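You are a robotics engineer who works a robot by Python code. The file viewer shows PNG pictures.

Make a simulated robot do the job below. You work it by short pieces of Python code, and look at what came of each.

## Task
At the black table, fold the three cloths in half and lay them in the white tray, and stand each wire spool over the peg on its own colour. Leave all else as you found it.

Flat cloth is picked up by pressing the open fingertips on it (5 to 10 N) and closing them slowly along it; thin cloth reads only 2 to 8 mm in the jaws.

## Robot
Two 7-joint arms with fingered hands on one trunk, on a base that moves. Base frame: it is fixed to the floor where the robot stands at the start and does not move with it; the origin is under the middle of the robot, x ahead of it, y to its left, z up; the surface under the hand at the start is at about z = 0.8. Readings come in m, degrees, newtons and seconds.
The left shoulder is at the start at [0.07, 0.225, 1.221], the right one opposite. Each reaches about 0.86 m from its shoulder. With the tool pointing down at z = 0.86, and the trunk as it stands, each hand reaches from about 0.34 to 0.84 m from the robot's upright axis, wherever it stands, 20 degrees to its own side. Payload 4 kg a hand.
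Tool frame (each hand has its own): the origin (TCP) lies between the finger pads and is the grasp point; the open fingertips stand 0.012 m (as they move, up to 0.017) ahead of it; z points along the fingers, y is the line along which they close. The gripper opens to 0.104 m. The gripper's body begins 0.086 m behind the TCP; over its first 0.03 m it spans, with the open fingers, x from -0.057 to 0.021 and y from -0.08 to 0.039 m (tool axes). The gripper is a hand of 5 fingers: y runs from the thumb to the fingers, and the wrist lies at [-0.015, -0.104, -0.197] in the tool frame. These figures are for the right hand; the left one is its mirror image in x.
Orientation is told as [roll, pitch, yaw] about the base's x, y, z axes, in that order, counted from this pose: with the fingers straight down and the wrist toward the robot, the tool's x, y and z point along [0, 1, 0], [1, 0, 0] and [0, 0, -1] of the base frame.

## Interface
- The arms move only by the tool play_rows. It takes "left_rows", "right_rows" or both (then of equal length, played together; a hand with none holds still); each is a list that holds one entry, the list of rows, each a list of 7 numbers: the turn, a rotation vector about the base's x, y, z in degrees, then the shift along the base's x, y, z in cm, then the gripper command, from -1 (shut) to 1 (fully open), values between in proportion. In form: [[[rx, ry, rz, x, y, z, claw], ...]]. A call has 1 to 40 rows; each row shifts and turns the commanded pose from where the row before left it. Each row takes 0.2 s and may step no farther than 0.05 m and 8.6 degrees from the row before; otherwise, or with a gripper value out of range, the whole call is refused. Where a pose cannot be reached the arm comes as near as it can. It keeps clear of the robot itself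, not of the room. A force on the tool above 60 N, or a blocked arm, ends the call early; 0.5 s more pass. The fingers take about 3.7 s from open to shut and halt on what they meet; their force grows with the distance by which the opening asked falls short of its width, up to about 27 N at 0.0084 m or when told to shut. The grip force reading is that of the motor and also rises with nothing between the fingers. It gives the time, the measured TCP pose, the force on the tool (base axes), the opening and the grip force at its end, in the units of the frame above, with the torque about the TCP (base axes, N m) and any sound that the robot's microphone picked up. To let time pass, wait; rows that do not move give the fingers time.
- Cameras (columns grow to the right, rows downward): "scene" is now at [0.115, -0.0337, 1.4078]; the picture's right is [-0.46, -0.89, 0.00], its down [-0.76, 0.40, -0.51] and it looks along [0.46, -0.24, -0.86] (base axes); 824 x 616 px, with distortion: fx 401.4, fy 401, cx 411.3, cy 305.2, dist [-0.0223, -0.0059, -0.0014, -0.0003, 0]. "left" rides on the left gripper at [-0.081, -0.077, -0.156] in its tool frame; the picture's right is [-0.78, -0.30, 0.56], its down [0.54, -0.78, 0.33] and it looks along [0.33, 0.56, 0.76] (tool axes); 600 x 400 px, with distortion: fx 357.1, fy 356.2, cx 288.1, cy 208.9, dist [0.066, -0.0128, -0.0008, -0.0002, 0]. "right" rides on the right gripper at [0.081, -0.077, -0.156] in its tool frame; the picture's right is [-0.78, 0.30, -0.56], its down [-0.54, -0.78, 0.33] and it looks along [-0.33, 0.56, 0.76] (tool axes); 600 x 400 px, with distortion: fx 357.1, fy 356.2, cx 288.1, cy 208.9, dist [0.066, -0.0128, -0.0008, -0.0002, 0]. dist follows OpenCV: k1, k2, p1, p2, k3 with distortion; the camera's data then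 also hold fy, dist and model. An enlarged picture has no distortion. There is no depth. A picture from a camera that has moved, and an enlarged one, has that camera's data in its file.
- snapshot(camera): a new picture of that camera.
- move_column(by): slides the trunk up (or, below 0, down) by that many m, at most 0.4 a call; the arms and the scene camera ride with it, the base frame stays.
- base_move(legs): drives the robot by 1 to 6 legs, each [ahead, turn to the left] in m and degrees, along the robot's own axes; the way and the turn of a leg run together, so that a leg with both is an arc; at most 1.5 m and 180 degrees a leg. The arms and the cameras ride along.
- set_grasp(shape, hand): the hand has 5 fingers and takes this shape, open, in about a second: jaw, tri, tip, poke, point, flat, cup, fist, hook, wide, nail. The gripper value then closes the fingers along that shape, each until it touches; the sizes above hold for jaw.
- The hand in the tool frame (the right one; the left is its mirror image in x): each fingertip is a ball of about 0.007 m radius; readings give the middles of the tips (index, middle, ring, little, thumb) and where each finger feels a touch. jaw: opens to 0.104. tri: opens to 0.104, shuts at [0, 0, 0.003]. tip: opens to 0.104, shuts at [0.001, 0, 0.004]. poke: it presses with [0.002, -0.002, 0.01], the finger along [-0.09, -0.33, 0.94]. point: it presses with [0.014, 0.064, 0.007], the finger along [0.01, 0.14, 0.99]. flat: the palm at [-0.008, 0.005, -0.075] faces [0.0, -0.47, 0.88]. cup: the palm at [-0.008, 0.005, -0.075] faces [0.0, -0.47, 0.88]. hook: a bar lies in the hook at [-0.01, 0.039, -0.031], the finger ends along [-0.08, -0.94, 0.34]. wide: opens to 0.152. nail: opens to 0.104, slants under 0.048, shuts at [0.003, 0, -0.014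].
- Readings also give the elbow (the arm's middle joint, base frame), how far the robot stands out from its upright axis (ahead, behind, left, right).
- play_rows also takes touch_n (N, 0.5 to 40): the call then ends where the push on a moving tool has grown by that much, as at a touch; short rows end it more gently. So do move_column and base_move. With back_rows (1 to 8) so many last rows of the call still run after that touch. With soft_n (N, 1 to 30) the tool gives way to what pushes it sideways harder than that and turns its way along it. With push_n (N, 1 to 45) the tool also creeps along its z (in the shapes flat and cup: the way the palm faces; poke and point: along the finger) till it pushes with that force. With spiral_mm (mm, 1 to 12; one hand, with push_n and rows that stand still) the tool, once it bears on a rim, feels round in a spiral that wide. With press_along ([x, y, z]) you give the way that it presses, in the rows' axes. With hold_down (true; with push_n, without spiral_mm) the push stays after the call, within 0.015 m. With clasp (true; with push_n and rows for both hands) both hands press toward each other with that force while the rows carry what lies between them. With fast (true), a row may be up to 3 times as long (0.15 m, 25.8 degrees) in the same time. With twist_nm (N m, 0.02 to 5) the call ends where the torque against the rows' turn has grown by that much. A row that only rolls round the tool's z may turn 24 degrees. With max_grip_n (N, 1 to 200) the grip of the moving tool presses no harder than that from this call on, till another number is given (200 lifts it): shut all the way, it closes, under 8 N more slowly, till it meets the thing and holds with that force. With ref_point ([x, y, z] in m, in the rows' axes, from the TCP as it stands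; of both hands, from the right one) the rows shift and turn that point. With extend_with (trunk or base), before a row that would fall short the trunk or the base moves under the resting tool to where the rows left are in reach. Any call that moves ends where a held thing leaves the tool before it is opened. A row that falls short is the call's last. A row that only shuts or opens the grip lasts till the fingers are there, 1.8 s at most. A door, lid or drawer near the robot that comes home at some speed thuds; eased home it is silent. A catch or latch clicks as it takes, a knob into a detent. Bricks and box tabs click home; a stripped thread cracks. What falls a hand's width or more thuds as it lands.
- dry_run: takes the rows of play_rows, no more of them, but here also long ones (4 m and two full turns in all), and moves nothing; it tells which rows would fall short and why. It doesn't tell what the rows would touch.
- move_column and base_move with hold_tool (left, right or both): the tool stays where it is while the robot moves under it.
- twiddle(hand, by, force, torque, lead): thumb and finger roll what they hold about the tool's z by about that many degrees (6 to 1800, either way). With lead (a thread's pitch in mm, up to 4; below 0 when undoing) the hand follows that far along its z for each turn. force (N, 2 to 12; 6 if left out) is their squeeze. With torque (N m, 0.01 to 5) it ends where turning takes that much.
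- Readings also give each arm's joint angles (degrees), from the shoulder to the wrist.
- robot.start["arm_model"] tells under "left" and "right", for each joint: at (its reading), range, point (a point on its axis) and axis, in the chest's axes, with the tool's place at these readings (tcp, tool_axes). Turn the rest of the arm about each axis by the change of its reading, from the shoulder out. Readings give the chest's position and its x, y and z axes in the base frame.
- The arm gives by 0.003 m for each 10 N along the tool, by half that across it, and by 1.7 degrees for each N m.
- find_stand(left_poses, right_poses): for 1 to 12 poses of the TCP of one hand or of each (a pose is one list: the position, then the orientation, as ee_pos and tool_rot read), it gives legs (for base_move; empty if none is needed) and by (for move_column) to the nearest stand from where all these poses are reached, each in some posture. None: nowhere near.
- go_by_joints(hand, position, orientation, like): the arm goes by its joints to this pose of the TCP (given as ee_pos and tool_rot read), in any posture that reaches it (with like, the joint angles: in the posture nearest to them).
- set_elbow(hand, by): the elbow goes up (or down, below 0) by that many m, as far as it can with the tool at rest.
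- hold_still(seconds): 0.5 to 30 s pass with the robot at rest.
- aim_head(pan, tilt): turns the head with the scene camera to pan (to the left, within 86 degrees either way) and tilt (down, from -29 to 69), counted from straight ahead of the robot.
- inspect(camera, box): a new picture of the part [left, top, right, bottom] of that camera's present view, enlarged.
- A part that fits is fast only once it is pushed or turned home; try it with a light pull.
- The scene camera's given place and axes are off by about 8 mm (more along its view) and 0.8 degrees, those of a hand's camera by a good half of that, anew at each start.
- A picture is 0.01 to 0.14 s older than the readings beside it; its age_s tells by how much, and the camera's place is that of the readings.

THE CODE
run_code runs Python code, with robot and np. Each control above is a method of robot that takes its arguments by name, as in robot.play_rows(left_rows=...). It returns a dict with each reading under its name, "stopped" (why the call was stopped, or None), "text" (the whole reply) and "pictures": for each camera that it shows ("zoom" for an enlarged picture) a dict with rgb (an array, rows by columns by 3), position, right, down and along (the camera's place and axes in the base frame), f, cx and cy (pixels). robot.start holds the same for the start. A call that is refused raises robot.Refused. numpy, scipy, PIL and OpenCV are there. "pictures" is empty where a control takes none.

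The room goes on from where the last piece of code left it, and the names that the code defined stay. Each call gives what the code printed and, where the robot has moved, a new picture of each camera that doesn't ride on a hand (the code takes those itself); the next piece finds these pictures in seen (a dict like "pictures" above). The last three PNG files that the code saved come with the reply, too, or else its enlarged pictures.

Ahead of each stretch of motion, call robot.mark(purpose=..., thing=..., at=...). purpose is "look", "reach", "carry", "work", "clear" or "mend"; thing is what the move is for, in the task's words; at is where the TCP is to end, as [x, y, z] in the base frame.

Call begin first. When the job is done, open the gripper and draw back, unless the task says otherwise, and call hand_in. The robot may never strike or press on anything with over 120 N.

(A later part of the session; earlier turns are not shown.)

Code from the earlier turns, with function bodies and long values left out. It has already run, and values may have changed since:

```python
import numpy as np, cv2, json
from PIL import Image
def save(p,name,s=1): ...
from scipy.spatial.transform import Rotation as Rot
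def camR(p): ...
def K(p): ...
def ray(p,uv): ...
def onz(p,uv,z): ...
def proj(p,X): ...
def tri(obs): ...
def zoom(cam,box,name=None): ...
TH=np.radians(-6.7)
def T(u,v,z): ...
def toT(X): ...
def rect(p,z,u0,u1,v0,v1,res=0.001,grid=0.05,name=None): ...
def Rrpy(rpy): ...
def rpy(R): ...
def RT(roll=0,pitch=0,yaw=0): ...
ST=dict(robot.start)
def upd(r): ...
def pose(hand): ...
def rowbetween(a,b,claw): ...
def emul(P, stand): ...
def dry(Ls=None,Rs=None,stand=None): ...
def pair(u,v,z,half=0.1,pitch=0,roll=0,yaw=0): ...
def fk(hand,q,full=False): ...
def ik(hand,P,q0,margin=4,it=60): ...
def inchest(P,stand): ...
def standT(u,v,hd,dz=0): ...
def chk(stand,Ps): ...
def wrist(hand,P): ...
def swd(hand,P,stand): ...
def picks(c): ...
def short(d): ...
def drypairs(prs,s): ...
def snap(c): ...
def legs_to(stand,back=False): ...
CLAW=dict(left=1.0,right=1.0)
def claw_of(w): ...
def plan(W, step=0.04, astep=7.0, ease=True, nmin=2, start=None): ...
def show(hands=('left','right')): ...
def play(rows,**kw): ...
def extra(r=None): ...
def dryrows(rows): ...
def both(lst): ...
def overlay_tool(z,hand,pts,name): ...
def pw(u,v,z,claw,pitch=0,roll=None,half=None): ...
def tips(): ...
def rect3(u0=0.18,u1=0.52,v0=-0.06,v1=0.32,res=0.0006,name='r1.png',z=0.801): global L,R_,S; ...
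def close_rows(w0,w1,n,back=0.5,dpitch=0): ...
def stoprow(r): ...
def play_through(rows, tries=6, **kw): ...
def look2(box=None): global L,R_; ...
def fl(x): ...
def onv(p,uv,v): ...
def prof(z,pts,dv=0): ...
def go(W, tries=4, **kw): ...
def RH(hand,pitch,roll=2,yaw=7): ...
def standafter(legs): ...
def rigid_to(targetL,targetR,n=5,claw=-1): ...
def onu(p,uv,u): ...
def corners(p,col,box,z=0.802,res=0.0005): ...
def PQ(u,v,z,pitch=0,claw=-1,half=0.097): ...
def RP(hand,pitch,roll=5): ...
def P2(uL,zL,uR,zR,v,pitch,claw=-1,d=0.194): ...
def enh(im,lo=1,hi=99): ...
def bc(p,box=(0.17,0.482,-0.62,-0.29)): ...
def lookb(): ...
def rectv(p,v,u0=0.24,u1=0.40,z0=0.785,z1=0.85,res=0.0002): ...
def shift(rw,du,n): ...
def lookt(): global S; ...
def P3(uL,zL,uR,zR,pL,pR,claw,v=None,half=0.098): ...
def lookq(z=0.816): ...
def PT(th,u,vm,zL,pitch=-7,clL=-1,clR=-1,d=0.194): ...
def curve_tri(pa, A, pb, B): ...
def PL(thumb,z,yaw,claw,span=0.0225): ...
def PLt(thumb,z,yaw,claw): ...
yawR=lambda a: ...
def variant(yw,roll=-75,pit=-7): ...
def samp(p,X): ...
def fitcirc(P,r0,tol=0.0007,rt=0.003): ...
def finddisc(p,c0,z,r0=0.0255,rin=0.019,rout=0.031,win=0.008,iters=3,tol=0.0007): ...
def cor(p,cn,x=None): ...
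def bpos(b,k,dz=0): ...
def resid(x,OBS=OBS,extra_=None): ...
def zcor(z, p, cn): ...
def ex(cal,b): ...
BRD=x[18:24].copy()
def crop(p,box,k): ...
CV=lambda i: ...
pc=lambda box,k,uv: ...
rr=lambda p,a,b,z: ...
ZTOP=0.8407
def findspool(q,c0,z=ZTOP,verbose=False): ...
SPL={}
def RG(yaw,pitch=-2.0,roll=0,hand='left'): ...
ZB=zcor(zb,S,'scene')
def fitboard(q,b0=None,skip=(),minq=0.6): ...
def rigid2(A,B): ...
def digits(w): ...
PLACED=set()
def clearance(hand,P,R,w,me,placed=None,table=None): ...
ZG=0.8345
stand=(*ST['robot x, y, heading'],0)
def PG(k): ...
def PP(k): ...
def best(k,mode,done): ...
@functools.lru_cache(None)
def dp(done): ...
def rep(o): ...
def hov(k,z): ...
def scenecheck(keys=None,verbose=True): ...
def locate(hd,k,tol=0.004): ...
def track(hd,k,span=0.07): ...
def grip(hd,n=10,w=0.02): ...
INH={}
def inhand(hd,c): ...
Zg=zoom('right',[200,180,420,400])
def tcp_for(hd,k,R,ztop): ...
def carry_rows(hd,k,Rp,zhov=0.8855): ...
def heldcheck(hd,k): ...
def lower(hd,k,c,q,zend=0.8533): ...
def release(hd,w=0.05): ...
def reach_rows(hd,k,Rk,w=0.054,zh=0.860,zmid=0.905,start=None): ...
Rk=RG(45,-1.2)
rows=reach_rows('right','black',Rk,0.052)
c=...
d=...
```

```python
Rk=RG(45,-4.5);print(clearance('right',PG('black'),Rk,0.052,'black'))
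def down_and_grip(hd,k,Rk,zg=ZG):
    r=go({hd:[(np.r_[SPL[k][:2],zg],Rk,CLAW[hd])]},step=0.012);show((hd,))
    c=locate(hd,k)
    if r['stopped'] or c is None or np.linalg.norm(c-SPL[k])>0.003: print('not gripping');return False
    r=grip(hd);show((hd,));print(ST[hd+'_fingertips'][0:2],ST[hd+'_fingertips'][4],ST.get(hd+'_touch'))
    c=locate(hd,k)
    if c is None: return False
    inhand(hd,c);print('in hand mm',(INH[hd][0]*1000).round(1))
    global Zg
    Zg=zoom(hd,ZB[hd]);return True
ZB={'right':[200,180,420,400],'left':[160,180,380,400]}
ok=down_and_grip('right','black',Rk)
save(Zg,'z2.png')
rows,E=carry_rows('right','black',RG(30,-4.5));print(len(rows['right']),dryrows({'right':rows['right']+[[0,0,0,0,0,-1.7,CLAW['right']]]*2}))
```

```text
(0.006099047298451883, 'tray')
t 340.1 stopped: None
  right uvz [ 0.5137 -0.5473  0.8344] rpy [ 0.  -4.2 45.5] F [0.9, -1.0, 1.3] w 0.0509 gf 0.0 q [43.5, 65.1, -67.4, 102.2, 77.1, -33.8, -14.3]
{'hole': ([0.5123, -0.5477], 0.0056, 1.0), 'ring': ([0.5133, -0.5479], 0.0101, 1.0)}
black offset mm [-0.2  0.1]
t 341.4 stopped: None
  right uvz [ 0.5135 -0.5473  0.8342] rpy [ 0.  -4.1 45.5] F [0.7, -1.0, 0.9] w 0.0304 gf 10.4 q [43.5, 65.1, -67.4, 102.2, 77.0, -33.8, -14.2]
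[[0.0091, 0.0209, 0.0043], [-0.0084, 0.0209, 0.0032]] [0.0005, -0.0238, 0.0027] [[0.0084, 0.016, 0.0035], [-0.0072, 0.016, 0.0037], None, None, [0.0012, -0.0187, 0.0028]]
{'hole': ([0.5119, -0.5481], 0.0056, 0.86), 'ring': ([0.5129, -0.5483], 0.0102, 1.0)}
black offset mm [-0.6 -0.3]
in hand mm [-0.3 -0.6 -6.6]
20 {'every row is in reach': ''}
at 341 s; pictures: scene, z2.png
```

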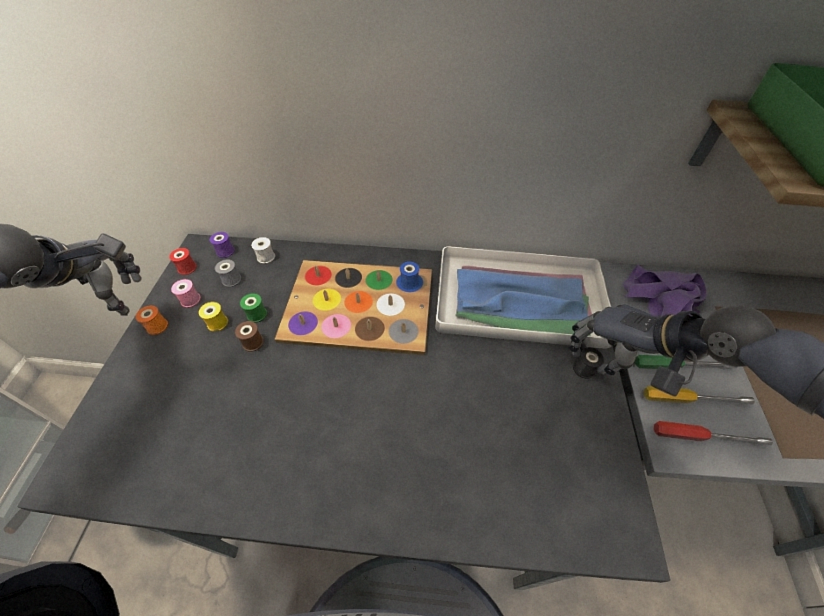

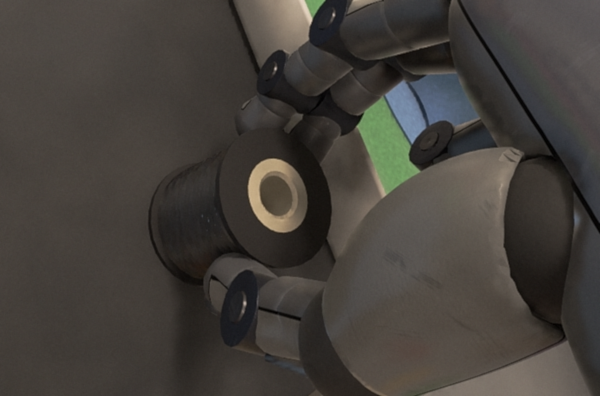

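```python
def yawed(hd,yaw):
    p,R=pose(hd);y0=rpy(R)[2]-np.degrees(TH);return Rot.from_rotvec([0,0,np.radians(yaw-y0)]).as_matrix()@R
def carry_and_lower(hd,k,yaw):
    Rp=yawed(hd,yaw);rows,E=carry_rows(hd,k,Rp)
    d=dryrows({hd:rows[hd]+[[0,0,0,0,0,-1.65,CLAW[hd]]]*2})
    if 'every row is in reach' not in d: print(d);return False
    robot.mark(purpose='carry',thing=k+' wire spool',at=[float(x) for x in E-[0,0,0.032]])
    r=play(rows);show((hd,))
    c,q=heldcheck(hd,k);Zh=zoom(hd,ZB[hd])
    ims=[Zg['rgb'],Zh['rgb']]
    p,R=pose(hd);good=(not r['stopped']) and c is not None and np.linalg.norm(R.T@(c-p)-INH[hd][0])<0.0015 and np.linalg.norm((c-bpos(BRD,k))[:2])<0.004
    if good:
        ks,A,B=fitboard(q,minq=0.45);good=len(ks)>0 and np.abs(np.median(B-A,0)).max()<0.003
    if good:
        r=lower(hd,k,c,q);show((hd,));c,q=heldcheck(hd,k);ims.append(zoom(hd,ZB[hd])['rgb'])
        good=c is not None and c[2]<0.8555
    Image.fromarray(np.hstack(ims).astype(np.uint8)).save('z2.png');zoom('scene',[265,235,445,370],'z3.png')
    print('seated' if good else 'NOT seated');return good
ok=carry_and_lower('right','black',30)
```

```text
t 345.9 stopped: None
  right uvz [ 0.6653 -0.0996  0.8788] rpy [-0.1 -4.1 30.2] F [-0.8, -0.7, -0.5] w 0.0304 gf 9.8 q [70.2, -15.8, -82.1, 35.7, 47.3, -45.3, 32.2]
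{'hole': ([0.6635, -0.1], 0.0056, 1.0), 'ring': ([0.6644, -0.1004], 0.0102, 1.0), 'flange': ([0.6643, -0.1003], 0.0191, 0.49)}
in hand before [-0.3 -0.6 -6.6] now [-0.3 -0.7 -6.6] to peg [-0.1 -0.1]
board ['red', 'black', 'yellow'] [[-0.7, 0.1], [-0.7, -0.1], [-0.9, -0.0]]
t 347.7 stopped: None
  right uvz [ 0.665  -0.0987  0.8468] rpy [-0.1 -4.1 29.8] F [0.1, -0.8, 1.9] w 0.0304 gf 10.0 q [67.4, -18.9, -82.1, 28.5, 46.5, -40.7, 30.2]
{'hole': ([0.6631, -0.099], 0.0056, 1.0), 'ring': ([0.664, -0.0994], 0.0101, 1.0), 'flange': ([0.6639, -0.0992], 0.0191, 0.51)}
in hand before [-0.3 -0.6 -6.6] now [-0.1 -0.7 -6.6] to peg [-0.4  0.9]
board ['red', 'black', 'yellow'] [[-0.3, 0.1], [-0.1, -0.2], [-0.4, -0.0]]
seated
at 348 s; pictures: scene, z2.png, z3.png
```

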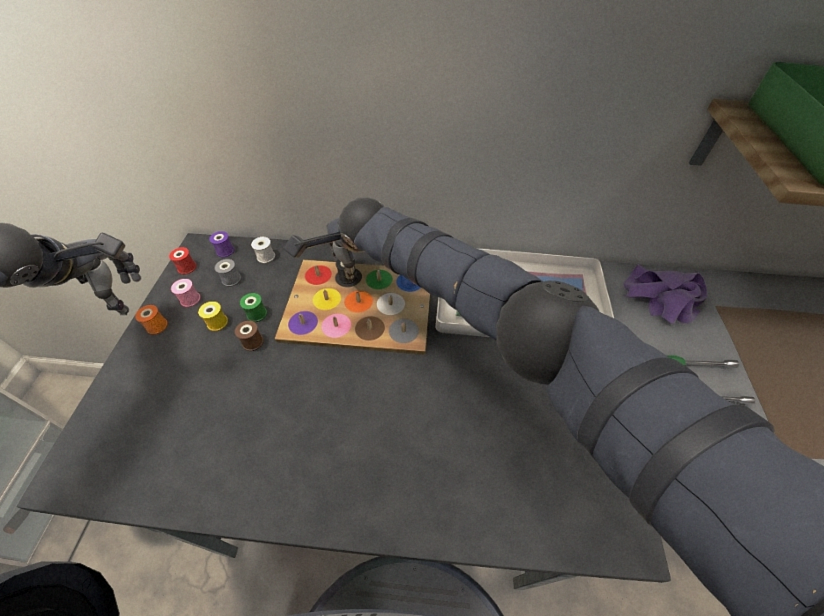

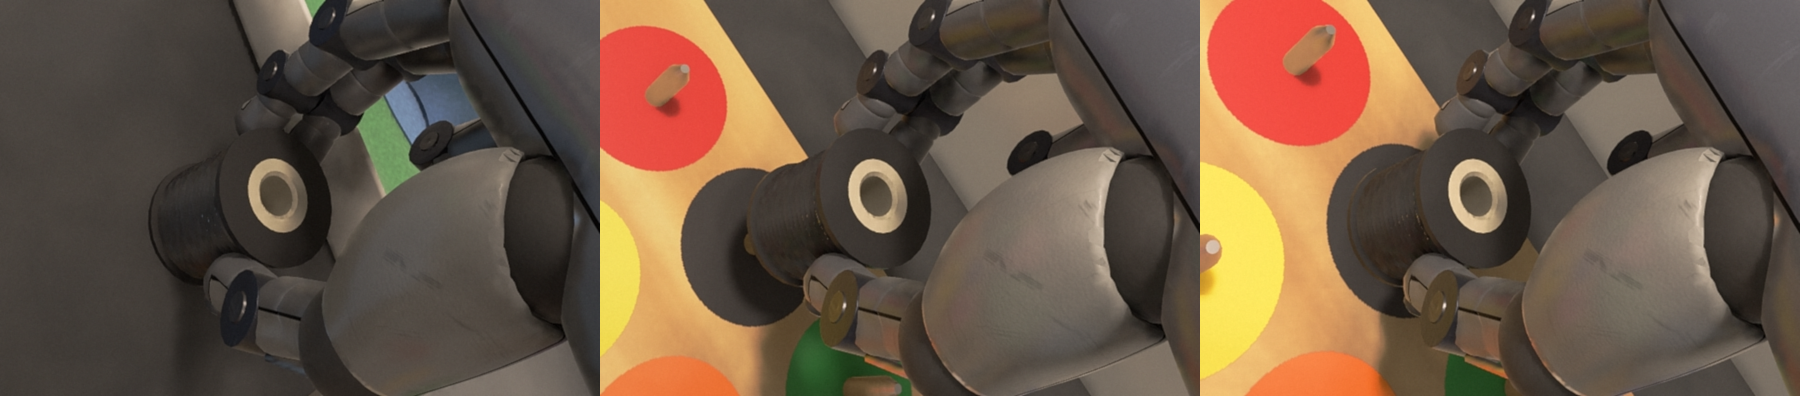

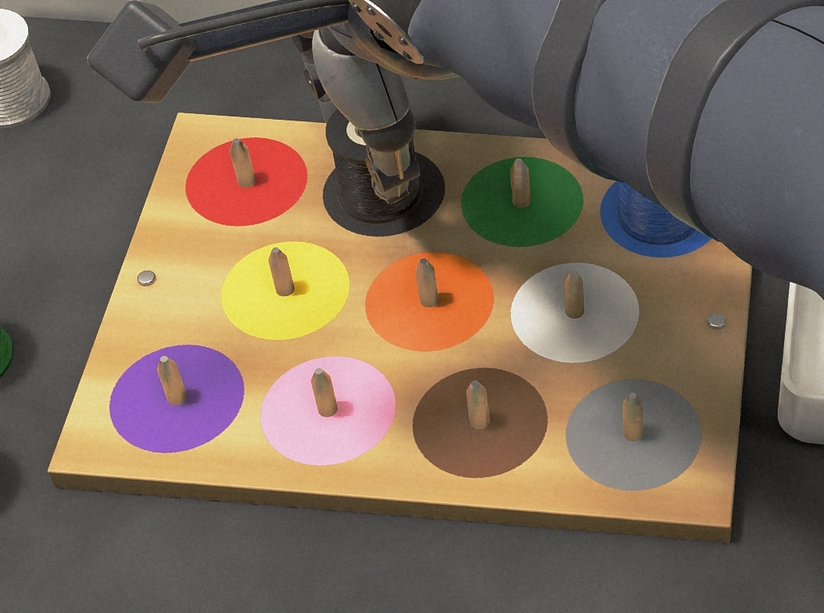

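```python
p,R=pose('right');pl,Rl=pose('left');Ro=RG(20,-1.2);cl=claw_of(0.05)
park=(T(0.42,-0.54,0.96),RG(12,-3))
def parkW():
    p,R=pose('right');pl,Rl=pose('left')
    return {'right':[(p+[0,0,0.028],R,cl),(p+T(-0.015,-0.02,0.06),R,cl),(T(0.54,-0.32,0.95),RG(22,-3.5),0.5),(park[0],park[1],1)],
       'left':[(pl-[0,0,0.001],Rl,CLAW['left']),(pl-[0,0,0.003],Rl,CLAW['left']),(hov('orange',0.882),Ro,CLAW['left']),(hov('orange',0.860),Ro,CLAW['left'])]}
rows=plan(parkW());d=dryrows(rows);print(len(rows['left']),d)
c=locate('left','orange')
if 'every row is in reach' in d and c is not None:
    SPL['orange']=c
    robot.mark(purpose='clear',thing='black wire spool',at=[float(x) for x in park[0]])
    r=release('right');PLACED.add('black')
    r=play(plan(parkW()));show()
    c=locate('left','orange')
    o=scenecheck(list(SPL))
    save(snap('left'),'l.png',1.5);zoom('scene',[265,235,445,370],'z3.png')
```

```text
16 {'every row is in reach': ''}
{'hole': ([0.51, 0.2341], 0.0056, 1.0), 'ring': ([0.5102, 0.2346], 0.01, 1.0), 'flange': ([0.5103, 0.2346], 0.019, 0.94)}
orange offset mm [-0.8  0.4]
t 353.0 stopped: None
  left uvz [0.5107 0.2345 0.8599] rpy [ 0.1 -1.2 19.9] F [0.6, 0.5, 0.9] w 0.0541 gf 0.1 q [75.6, 81.0, -103.4, 94.2, 48.7, -35.1, 58.7]
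  right uvz [ 0.4193 -0.5399  0.9602] rpy [ 0.3 -3.  12. ] F [0.2, -0.1, 1.3] w 0.1038 gf 0.1 q [66.9, 81.4, -83.1, 141.2, 40.8, -59.0, 61.4]
{'hole': ([0.5101, 0.2339], 0.0056, 1.0), 'ring': ([0.5103, 0.2345], 0.0101, 1.0), 'flange': ([0.5103, 0.2344], 0.0191, 0.84)}
orange offset mm [ 0.1 -0.2]
brown [-1.  -0.3]; green [-1.6 -0.5]; yellow [-1.  -0.4]; orange [-0.6 -1.2]; pink [-1.2 -0.7]; gray [-1.4 -0.4]; red [-1.1 -0.5]; purple [-1.5 -0.8]; white [-1.  -0.5]; blue [-2.2  0.4]; black [-1.8  0.6];
at 353 s; pictures: scene, l.png, z3.png
```

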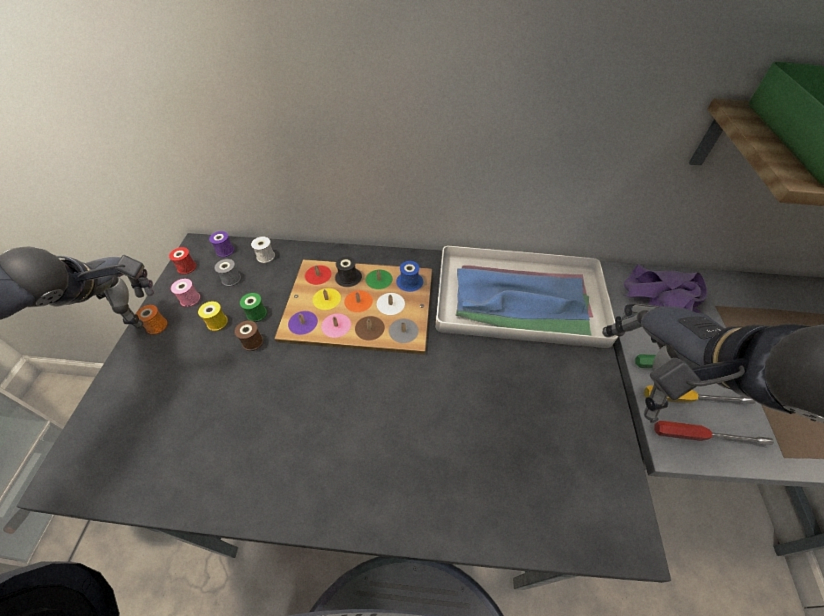

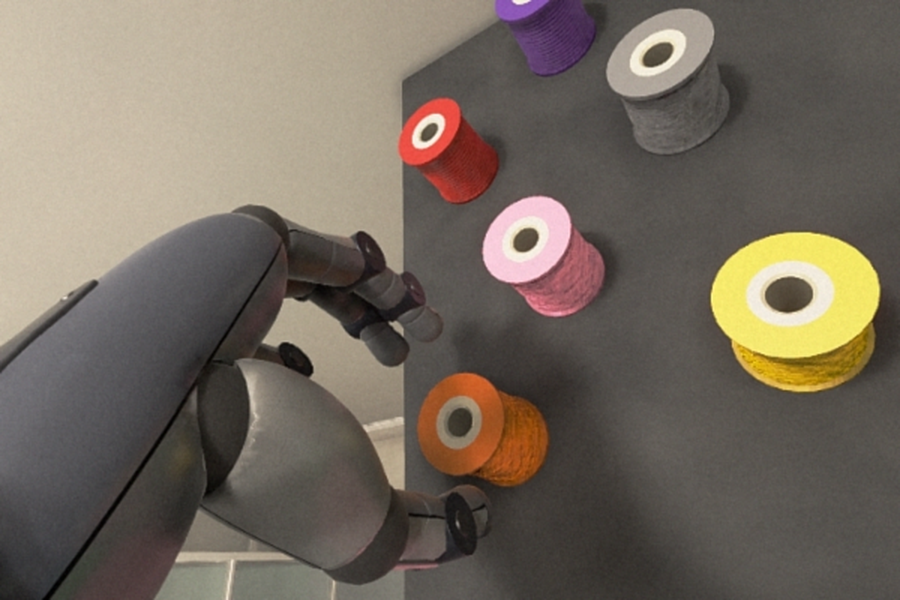

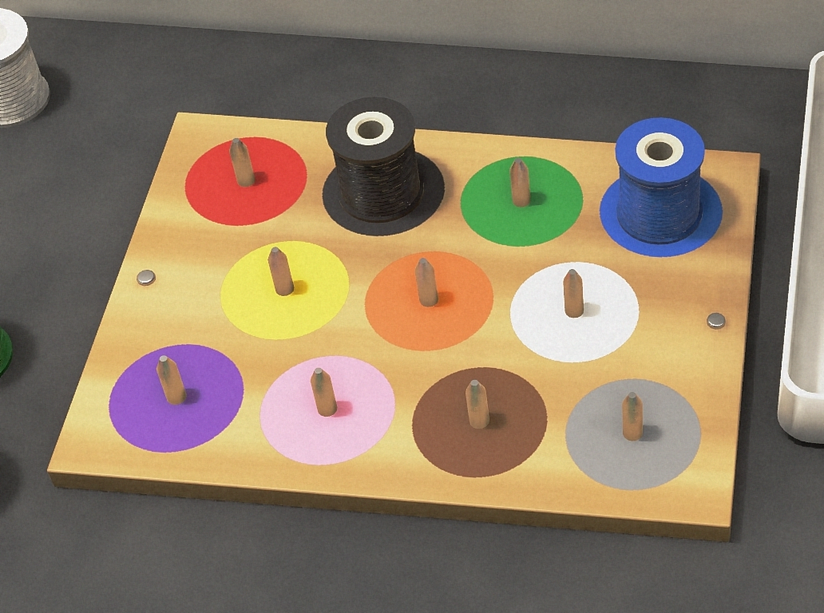

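```python
SPL['orange']=c
def okp(P,R): 
    d=short(dry(Ls=[(P+[0,0,0.05],R),(P,R)]));return 'ok' if 'every row is in reach' in d else 'X'
for k in('orange','pink','yellow','gray','green','brown','white','red','purple'):
    print(k,'pick',[(y,okp(PG(k),RG(y,-1.2))) for y in(-30,-15,20,45,55)],'place',[(y,okp(PP(k),RG(y,-1.2))) for y in(-10,0,10)])
robot.mark(purpose='reach',thing='orange wire spool',at=[float(x) for x in PG('orange')])
ok=down_and_grip('left','orange',Ro)
save(Zg,'z2.png')
```

```text
orange pick [(-30, 'ok'), (-15, 'ok'), (20, 'ok'), (45, 'ok'), (55, 'ok')] place [(-10, 'ok'), (0, 'ok'), (10, 'ok')]
pink pick [(-30, 'ok'), (-15, 'ok'), (20, 'ok'), (45, 'ok'), (55, 'ok')] place [(-10, 'ok'), (0, 'ok'), (10, 'ok')]
yellow pick [(-30, 'ok'), (-15, 'ok'), (20, 'ok'), (45, 'ok'), (55, 'ok')] place [(-10, 'ok'), (0, 'ok'), (10, 'ok')]
gray pick [(-30, 'ok'), (-15, 'ok'), (20, 'ok'), (45, 'ok'), (55, 'ok')] place [(-10, 'ok'), (0, 'ok'), (10, 'ok')]
green pick [(-30, 'ok'), (-15, 'ok'), (20, 'ok'), (45, 'ok'), (55, 'ok')] place [(-10, 'ok'), (0, 'ok'), (10, 'ok')]
brown pick [(-30, 'ok'), (-15, 'ok'), (20, 'ok'), (45, 'ok'), (55, 'ok')] place [(-10, 'ok'), (0, 'ok'), (10, 'ok')]
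white pick [(-30, 'ok'), (-15, 'ok'), (20, 'ok'), (45, 'ok'), (55, 'ok')] place [(-10, 'ok'), (0, 'ok'), (10, 'ok')]
red pick [(-30, 'X'), (-15, 'ok'), (20, 'ok'), (45, 'ok'), (55, 'ok')] place [(-10, 'ok'), (0, 'ok'), (10, 'ok')]
purple pick [(-30, 'X'), (-15, 'X'), (20, 'ok'), (45, 'ok'), (55, 'ok')] place [(-10, 'ok'), (0, 'ok'), (10, 'ok')]
t 354.4 stopped: None
  left uvz [0.5098 0.2343 0.8353] rpy [ 0.1 -1.3 19.9] F [0.7, -0.2, 0.7] w 0.054 gf 0.1 q [72.4, 79.1, -103.9, 91.9, 44.9, -32.2, 62.9]
{'hole': ([0.5099, 0.2338], 0.0056, 1.0), 'ring': ([0.5103, 0.2346], 0.0101, 1.0), 'flange': ([0.5103, 0.2346], 0.0192, 0.71)}
orange offset mm [0.  0.1]
t 355.7 stopped: None
  left uvz [0.5099 0.2344 0.8348] rpy [ 0.1 -1.2 19.9] F [0.7, -0.4, 0.6] w 0.0313 gf 10.3 q [72.3, 79.1, -103.9, 91.8, 44.9, -32.1, 62.9]
[[-0.0088, 0.0213, 0.0034], [0.0088, 0.0207, 0.0042]] [-0.0008, -0.023, 0.0025] [[-0.0085, 0.0176, 0.004], [0.0066, 0.0167, 0.0031], None, None, [-0.0009, -0.0184, 0.0033]]
{'hole': ([0.5097, 0.2339], 0.0055, 1.0), 'ring': ([0.5101, 0.2347], 0.0101, 1.0), 'flange': ([0.5101, 0.2345], 0.0191, 0.86)}
orange offset mm [-0.2  0.2]
in hand mm [ 0.2  0.3 -5.9]
at 356 s; pictures: scene, z2.png
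```

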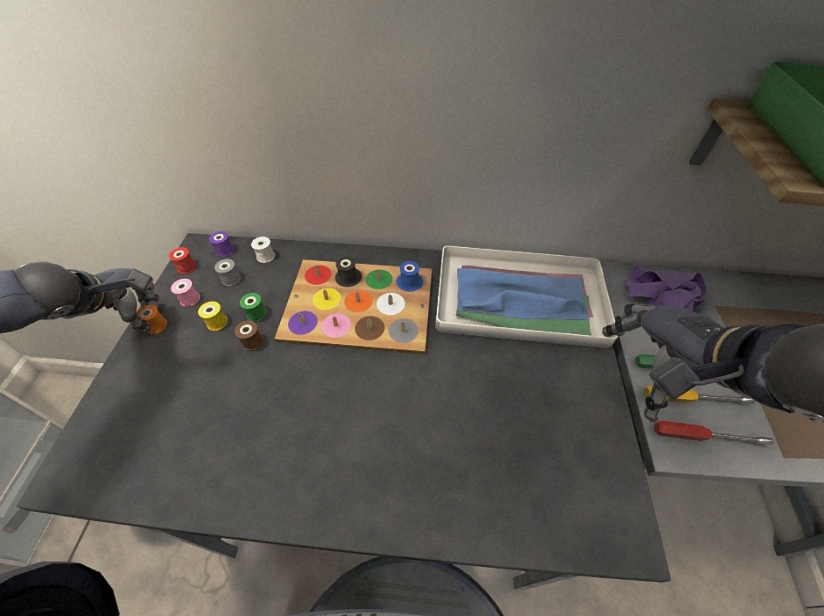

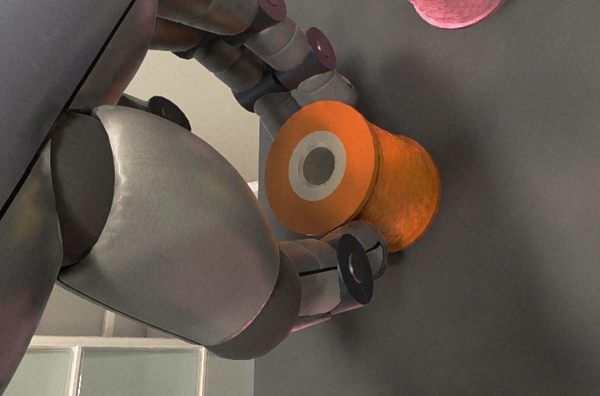

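```python
def poses_of(hd,rows,start=None):
    p,R=start or pose(hd);out=[]
    for rw in rows[hd]:
        for j in range(3):
            p=p+np.array(rw[3:6])/300;R=Rot.from_rotvec(np.array(rw[:3])/3,degrees=True).as_matrix()@R;out.append((p,R,(rw[6]+1)/2*0.104))
    return out
def path_clear(hd,rows,me,held=False,skip=(),start=None):
    worst=(1,'')
    placed={k for k in PLACED if k not in skip};table=[k for k in SPL if k not in PLACED and k not in skip]
    for p,R,w in poses_of(hd,rows,start):
        worst=min(worst,clearance(hd,p,R,0.031 if held else w,me,placed,table))
        if held:
            zb=p[2]-0.0345
            for k in SPL:
                if k==me: continue
                c,top=(bpos(BRD,k),0.8537) if k in PLACED else (SPL[k],ZTOP)
                dh=np.linalg.norm((p-c)[:2])-0.038;dz=zb-top
                worst=min(worst,(float(np.hypot(max(dh,0),max(dz,0)) if dz>0 or dh>0 else max(dh,dz)),'spool-'+k))
    return round(worst[0],4),worst[1]
def place_opts(k,hd='left',w=0.047): return [(y,round(clearance(hd,PP(k),RG(y,-1.2),w,k)[0]*1000,1)) for y in range(-20,31,5)]
def pick_opts(k,hd='left',w=0.052): return [(y,round(clearance(hd,PG(k),RG(y,-1.2),w,k)[0]*1000,1)) for y in range(-30,61,10)]
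print(place_opts('orange'))
rows,E=carry_rows('left','orange',yawed('left',-10));pc=path_clear('left',rows,'orange',True);print(pc)
if pc[0]>0.005: ok=carry_and_lower('left','orange',-10)
```

```text
[(-20, 15.4), (-15, 12.4), (-10, 9.7), (-5, 7.2), (0, 5.2), (5, 3.7), (10, 2.7), (15, 2.4), (20, 2.6), (25, 3.5), (30, 4.1)]
(0.0259, 'pink')
t 359.7 stopped: None
  left uvz [ 0.6053 -0.1339  0.8794] rpy [-0.  -1.2 -9.8] F [-0.5, -0.4, 1.0] w 0.0311 gf 9.2 q [77.4, 41.0, -98.6, 96.4, 43.2, -52.0, 63.5]
{'hole': ([0.6043, -0.1347], 0.0055, 0.99), 'ring': ([0.6049, -0.1344], 0.0101, 1.0), 'flange': ([0.6049, -0.1344], 0.0191, 0.66)}
in hand before [ 0.2  0.3 -5.9] now [-0.5 -0.1 -5.9] to peg [-0.5 -1.7]
board ['green', 'blue', 'orange', 'white', 'brown', 'gray'] [[0.4, 0.3], [0.5, 0.3], [0.1, 0.5], [0.1, 0.3], [-0.0, 0.4], [-0.1, 0.3]]
t 361.4 stopped: None
  left uvz [ 0.6057 -0.1311  0.8474] rpy [ 0.1 -1.2 -9.8] F [1.3, -0.7, 0.3] w 0.0311 gf 10.0 q [73.7, 40.0, -98.8, 93.4, 39.8, -49.3, 64.4]
{'hole': ([0.6047, -0.1321], 0.0055, 0.96), 'ring': ([0.6054, -0.1317], 0.0101, 1.0), 'flange': ([0.6052, -0.1317], 0.0192, 0.67)}
in hand before [ 0.2  0.3 -5.9] now [-0.6 -0.1 -5.9] to peg [0.3 0.9]
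board ['green', 'blue', 'orange', 'white', 'brown', 'gray'] [[0.2, 0.2], [0.2, 0.3], [0.2, 0.4], [0.1, 0.3], [0.2, 0.3], [0.1, 0.4]]
seated
at 361 s; pictures: scene, z2.png, z3.png
```

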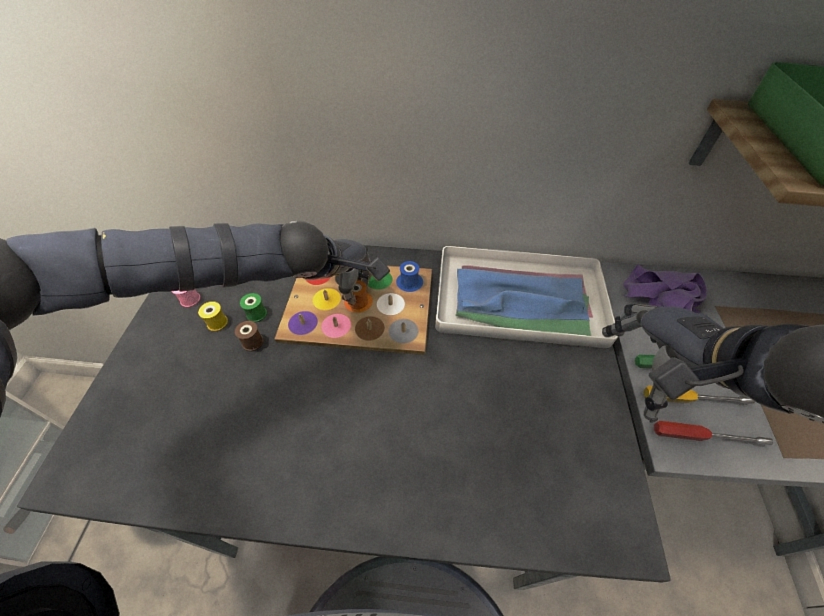

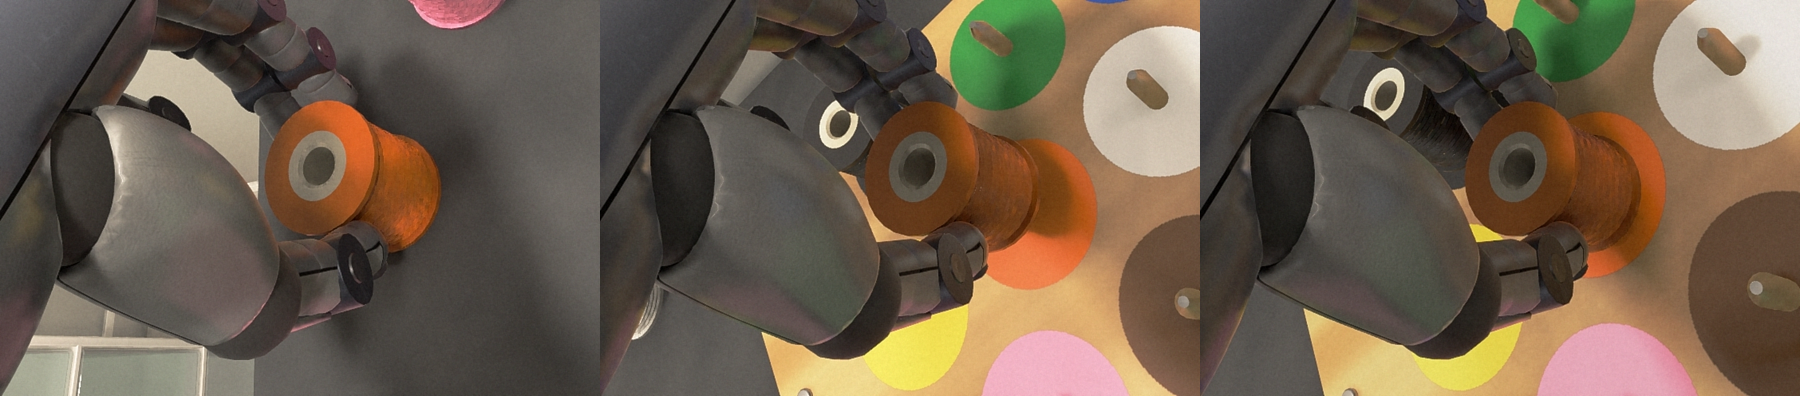

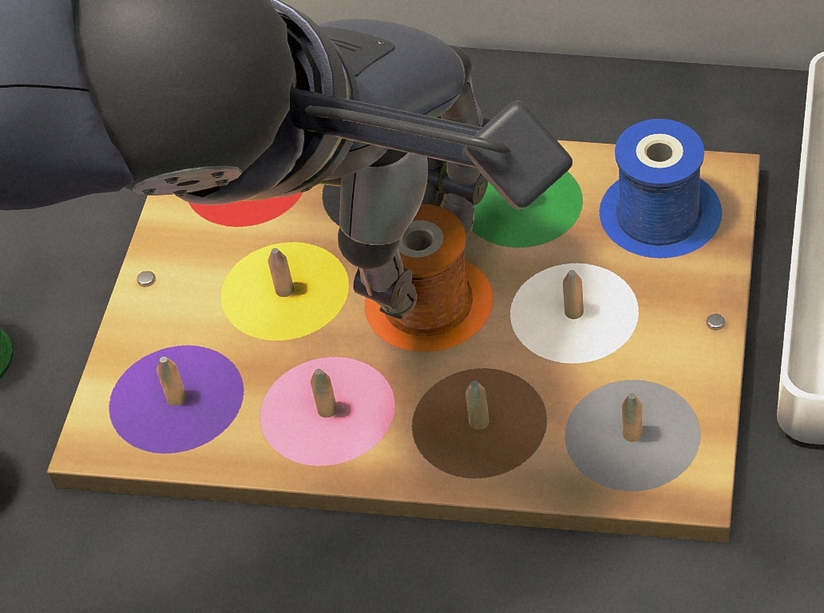

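```python
_low=lower
def lower(hd,k,c,q,zend=0.8533):
    ks,A,B=fitboard(q,minq=0.45);db=np.median(B-A,0) if len(ks) else np.zeros(2)
    d=0.7*(bpos(BRD,k)[:2]+db-c[:2]);dz=zend-c[2];cl=CLAW[hd]
    zs=np.array([0.12,0.18,0.2,0.2,0.19,0.11])*dz
    rows=[[0,0,0,float(d[0]*100*(i==0)),float(d[1]*100*(i==0)),float(z*100),cl] for i,z in enumerate(zs)]
    return play({hd:rows},touch_n=7)
def next_one(prev,k,yaw,pitch=-1.2,w=0.052,wrel=0.047,hd='left',dogrip=True):
    Rk=RG(yaw,pitch);PLACED.add(prev);c0=CLAW[hd];CLAW[hd]=claw_of(wrel)
    rows=reach_rows(hd,k,Rk,w);CLAW[hd]=c0
    pc=path_clear(hd,rows,prev);d=dryrows(rows);print('path',pc,'pick',clearance(hd,PG(k),Rk,w,k),d)
    if pc[0]<0.002 or 'every row is in reach' not in d: PLACED.discard(prev);return False
    robot.mark(purpose='clear',thing=prev+' wire spool',at=[float(x) for x in pose(hd)[0]+[0,0,0.03]])
    r=release(hd,wrel);show((hd,))
    robot.mark(purpose='reach',thing=k+' wire spool',at=[float(x) for x in PG(k)])
    r=play(reach_rows(hd,k,Rk,w));show((hd,))
    o=scenecheck(list(SPL));c=locate(hd,k);save(snap(hd),'l.png',1.5);zoom('scene',[265,235,445,370],'z3.png')
    if r['stopped'] or c is None or np.linalg.norm(c-SPL[k])>0.003: return False
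    SPL[k]=c
    if not dogrip: return True
    ok=down_and_grip(hd,k,Rk);save(Zg,'z2.png');return ok
print(pick_opts('pink'))
ok=next_one('orange','pink',20);print(ok,place_opts('pink'))
```

```text
[(-30, 1.1), (-20, 1.4), (-10, 4.8), (0, 10.7), (10, 17.9), (20, 25.0), (30, 23.4), (40, 17.7), (50, 14.0), (60, 13.1)]
path (0.0093, 'black*') pick (0.02495806989807029, 'red') {'every row is in reach': ''}
t 362.9 stopped: None
  left uvz [ 0.6058 -0.1313  0.8481] rpy [-0.  -1.2 -9.8] F [0.9, -0.6, 0.7] w 0.047 gf 0.0 q [73.8, 40.0, -98.8, 93.5, 39.8, -49.3, 64.4]
t 366.1 stopped: None
  left uvz [0.5791 0.2012 0.8592] rpy [ 0.1 -1.3 19.9] F [0.5, -1.1, -0.4] w 0.051 gf 0.1 q [75.4, 69.2, -100.4, 84.8, 51.1, -38.7, 58.7]
brown [-1.  -0.4]; green [-1.6 -0.6]; yellow [-1.  -0.4]; orange [-1.7 -0.7]; pink [-1.2 -0.6]; gray [-1.3 -0.4]; red None; purple [-1.5 -0.8]; white [-0.9 -0.5]; blue [-2.3  0.4]; black [-1.8  0.6]; 
{'hole': ([0.5789, 0.2003], 0.0056, 1.0), 'ring': ([0.5793, 0.201], 0.01, 1.0), 'flange': ([0.5792, 0.201], 0.0191, 0.94)}
pink offset mm [-0.3  0.4]
t 367.3 stopped: None
  left uvz [0.5798 0.2005 0.8353] rpy [ 0.1 -1.3 19.9] F [0.1, -1.1, 1.2] w 0.051 gf 0.0 q [72.4, 67.3, -100.4, 82.3, 48.6, -36.2, 61.2]
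{'hole': ([0.5789, 0.2003], 0.0055, 1.0), 'ring': ([0.5793, 0.2011], 0.01, 0.99), 'flange': ([0.5792, 0.2009], 0.0191, 0.7)}
pink offset mm [0.  0.1]
t 368.6 stopped: None
  left uvz [0.5798 0.2006 0.8351] rpy [ 0.1 -1.3 20. ] F [0.1, -1.0, 1.0] w 0.0334 gf 10.0 q [72.4, 67.4, -100.4, 82.3, 48.6, -36.1, 61.2]
[[-0.0087, 0.0219, 0.0024], [0.0087, 0.022, 0.003]] [0.0001, -0.0223, 0.0022] [[-0.008, 0.0179, 0.0027], [0.0064, 0.018, 0.0036], None, None, [0.0007, -0.0183, 0.0028]]
{'hole': ([0.5794, 0.2009], 0.0055, 1.0), 'ring': ([0.5796, 0.2016], 0.01, 1.0), 'flange': ([0.5798, 0.2013], 0.019, 0.6)}
pink offset mm [0.4 0.6]
in hand mm [ 1.   0.3 -5.6]
True [(-20, 3.0), (-15, 2.4), (-10, 2.5), (-5, 3.1), (0, 4.3), (5, 6.1), (10, 8.3), (15, 10.9), (20, 13.8), (25, 16.8), (30, 20.1)]
at 369 s; pictures: scene, l.png, z3.png, z2.png
```

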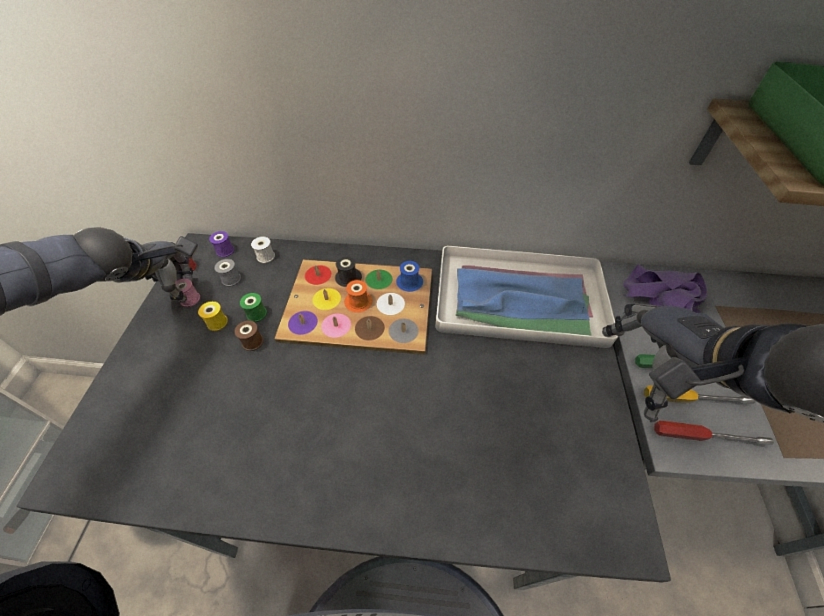

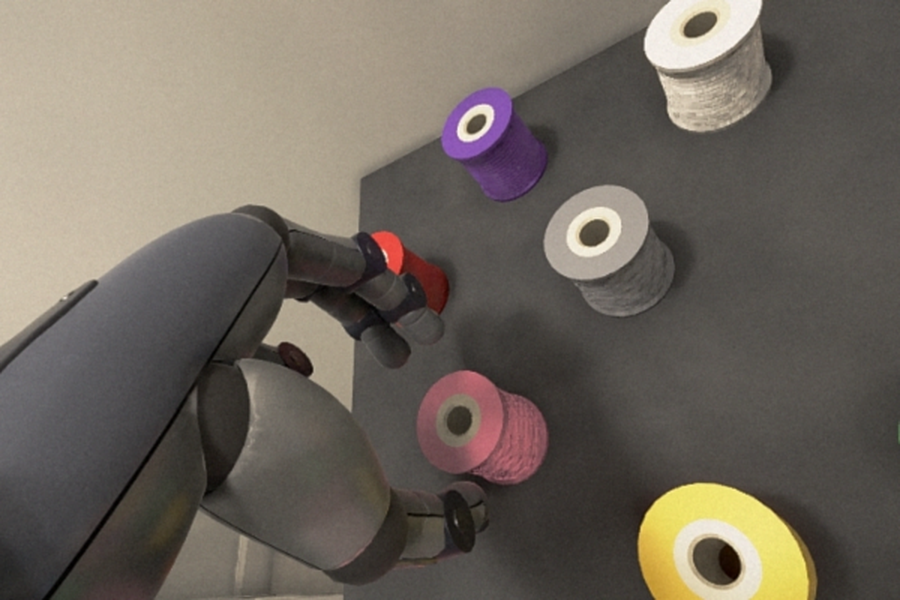

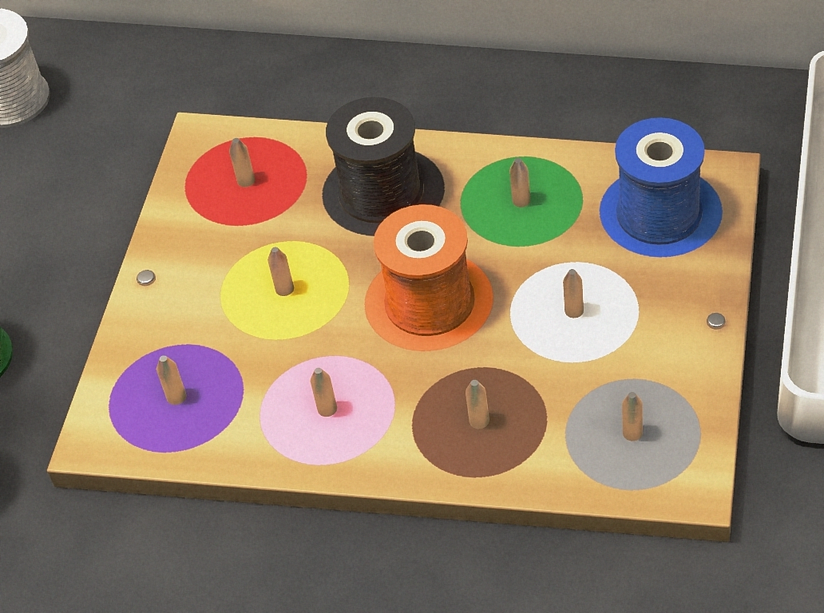

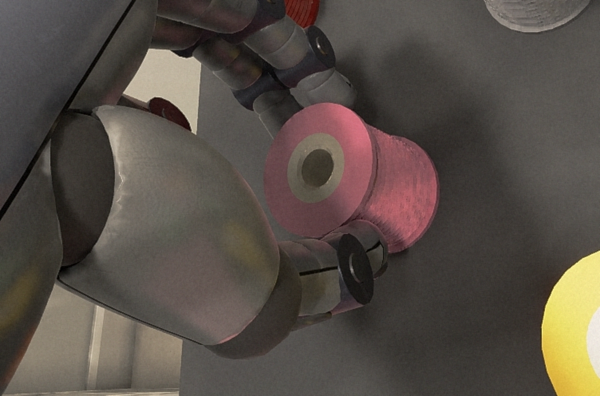

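```python
def put(k,yaw,hd='left'):
    rows,E=carry_rows(hd,k,yawed(hd,yaw));pc=path_clear(hd,rows,k,True);print('path',pc)
    return pc[0]>0.005 and carry_and_lower(hd,k,yaw)
ok=put('pink',15)
print(pick_opts('brown'),pick_opts('yellow'),pick_opts('green'),sep='\n')
```

```text
path (0.0269, 'orange*')
t 372.1 stopped: None
  left uvz [ 0.5436 -0.1041  0.8795] rpy [ 0.  -1.  15.2] F [-0.2, -2.0, -0.3] w 0.0322 gf 10.3 q [75.2, 44.5, -98.8, 110.7, 33.6, -75.1, 93.6]
{'hole': ([0.5431, -0.1036], 0.0055, 0.84), 'ring': ([0.5433, -0.103], 0.0101, 1.0)}
in hand before [ 1.   0.3 -5.6] now [ 1.1  0.2 -5.6] to peg [-1.1  0.2]
board ['red', 'black', 'green', 'blue', 'yellow', 'orange', 'white', 'pink', 'brown', 'gray'] [[1.0, 0.5], [1.0, 0.3], [1.0, 0.2], [1.1, -0.0], [0.6, 1.2], [0.6, 0.3], [0.6, 0.1], [0.5, 0.3], [0.5, 0.2], [0.5, -0.0]]
t 373.9 stopped: None
  left uvz [ 0.5454 -0.104   0.8472] rpy [ 0.  -1.1 15.2] F [0.7, -1.4, 0.3] w 0.0322 gf 9.8 q [71.6, 43.1, -99.6, 107.3, 29.9, -72.5, 94.8]
{'hole': ([0.5447, -0.1036], 0.0056, 0.8), 'ring': ([0.545, -0.103], 0.0101, 0.99), 'flange': ([0.5442, -0.1032], 0.0197, 0.43)}
in hand before [ 1.   0.3 -5.6] now [ 1.  -0.  -5.6] to peg [0.5 0. ]
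board ['black', 'green', 'blue', 'orange', 'white', 'pink', 'brown', 'gray'] [[0.7, 0.1], [0.7, 0.2], [0.8, 0.2], [0.4, 0.1], [0.6, 0.2], [0.6, 0.1], [0.6, 0.1], [0.7, 0.2]]
seated
[(-30, 9.8), (-20, 3.9), (-10, -0.0), (0, -1.5), (10, -0.7), (20, -1.1), (30, -1.4), (40, 0.7), (50, 5.2), (60, 11.4)]
[(-30, 11.5), (-20, 17.4), (-10, 24.2), (0, 30.9), (10, 34.6), (20, 28.9), (30, 24.6), (40, 21.3), (50, 15.6), (60, 12.1)]
[(-30, 14.5), (-20, 7.4), (-10, 0.3), (0, -4.2), (10, -4.7), (20, -4.7), (30, -3.5), (40, 1.8), (50, 9.2), (60, 17.2)]
at 374 s; pictures: scene, z2.png, z3.png
```

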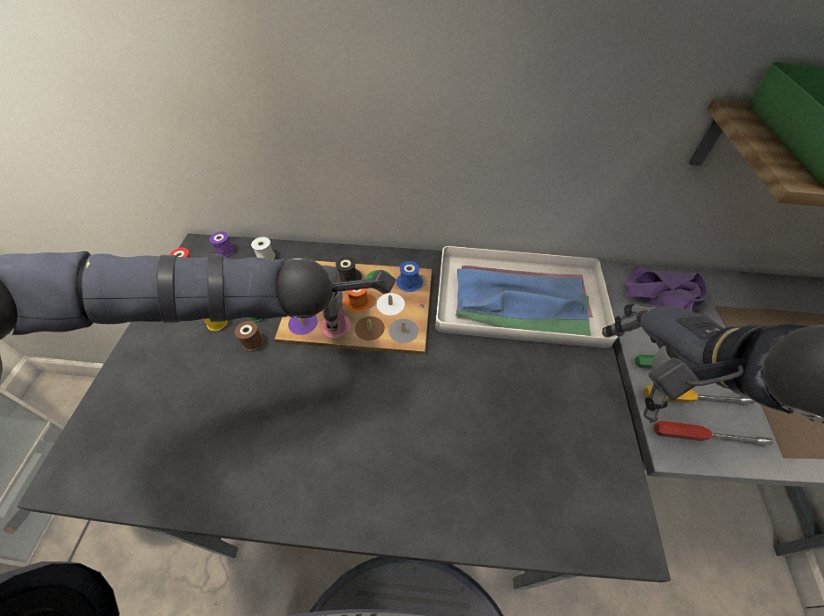

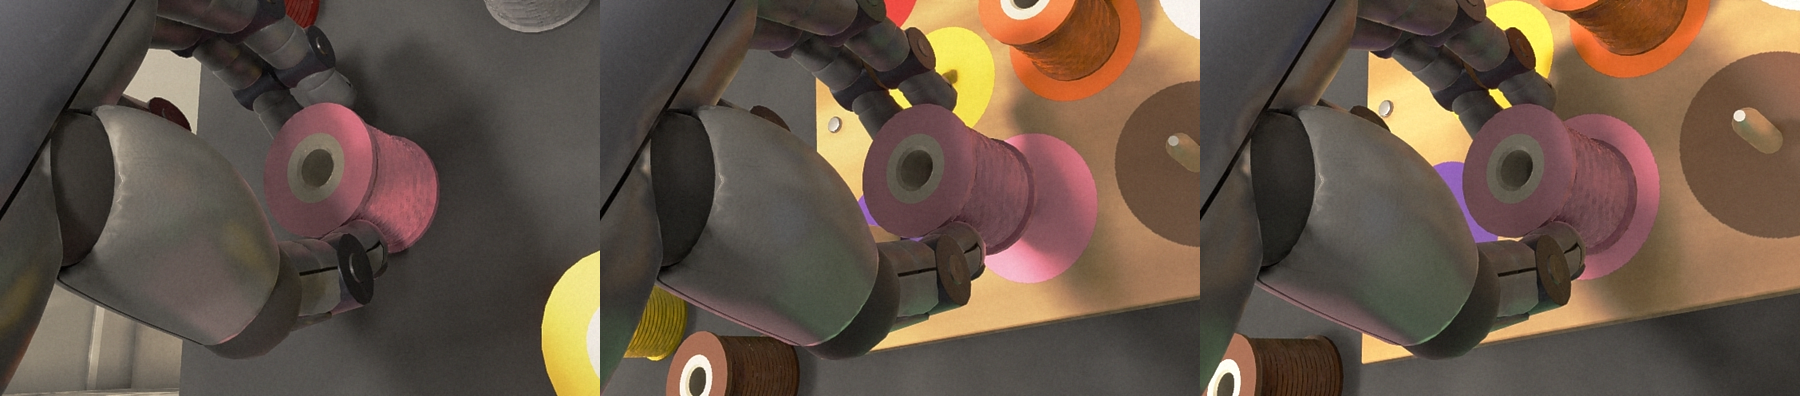

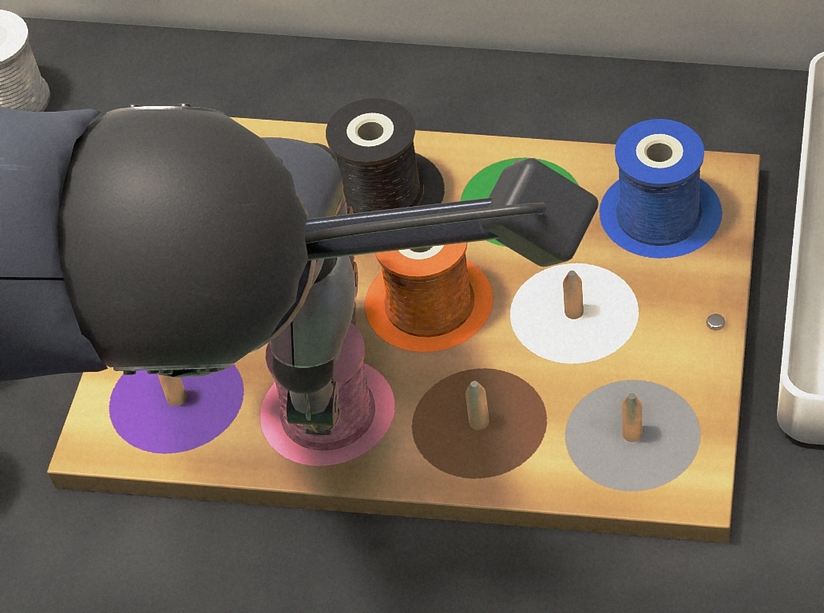

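```python
ok=next_one('pink','yellow',10);print(ok,place_opts('yellow'))
```

```text
path (0.0108, 'orange*') pick (0.03700005442818113, 'green') {'every row is in reach': ''}
t 375.4 stopped: None
  left uvz [ 0.5456 -0.1041  0.8476] rpy [ 0.  -1.1 15.2] F [0.8, -1.5, 0.2] w 0.047 gf 0.1 q [71.6, 43.1, -99.6, 107.3, 29.9, -72.5, 94.8]
t 377.8 stopped: None
  left uvz [0.5316 0.1247 0.8601] rpy [-0.1 -1.1  9.9] F [0.5, 0.1, -0.4] w 0.0514 gf 0.0 q [74.1, 73.9, -100.8, 102.3, 42.1, -40.9, 63.4]
brown [-1.1 -0.4]; green [-1.6 -0.6]; yellow [-1.  -0.5]; orange [-1.8 -0.7]; pink [-1.5 -1.3]; gray [-1.4 -0.4]; red [-1.4 -0.7]; purple [-1.5 -0.8]; white [-1.  -0.6]; blue [-2.3  0.4]; black [-1.8  0.6]; 
{'hole': ([0.5313, 0.124], 0.0055, 1.0), 'ring': ([0.5316, 0.1246], 0.0101, 1.0), 'flange': ([0.5316, 0.1245], 0.0191, 0.99)}
yellow offset mm [-0.3  0.7]
t 379.1 stopped: None
  left uvz [0.5316 0.1247 0.834 ] rpy [ 0.  -1.1  9.9] F [0.2, -0.7, 0.3] w 0.0514 gf 0.1 q [72.1, 71.8, -103.0, 99.6, 37.8, -38.0, 67.7]
{'hole': ([0.5313, 0.1234], 0.0055, 1.0), 'ring': ([0.5318, 0.124], 0.0101, 1.0), 'flange': ([0.5318, 0.1239], 0.0191, 0.79)}
yellow offset mm [ 0.1 -0.6]
t 380.4 stopped: None
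  left uvz [0.5315 0.1246 0.8342] rpy [ 0.  -1.1  9.9] F [0.4, -0.7, 0.4] w 0.0319 gf 9.9 q [72.1, 71.8, -103.0, 99.6, 37.8, -38.0, 67.7]
[[-0.0076, 0.0226, 0.0041], [0.009, 0.0216, 0.0032]] [-0.0001, -0.0224, 0.0034] [[-0.008, 0.0186, 0.0039], [0.0066, 0.0167, 0.0037], None, None, [-0.0009, -0.0186, 0.0035]]
{'hole': ([0.5312, 0.1236], 0.0055, 1.0), 'ring': ([0.5317, 0.1243], 0.0101, 1.0), 'flange': ([0.5317, 0.1241], 0.0191, 0.8)}
yellow offset mm [ 0.  -0.3]
in hand mm [-0.3  0.3 -6.5]
True [(-20, 3.0), (-15, 2.4), (-10, 2.5), (-5, 3.1), (0, 4.3), (5, 3.1), (10, 0.4), (15, -1.7), (20, -3.0), (25, -3.7), (30, -3.8)]
at 380 s; pictures: scene, l.png, z3.png, z2.png
```

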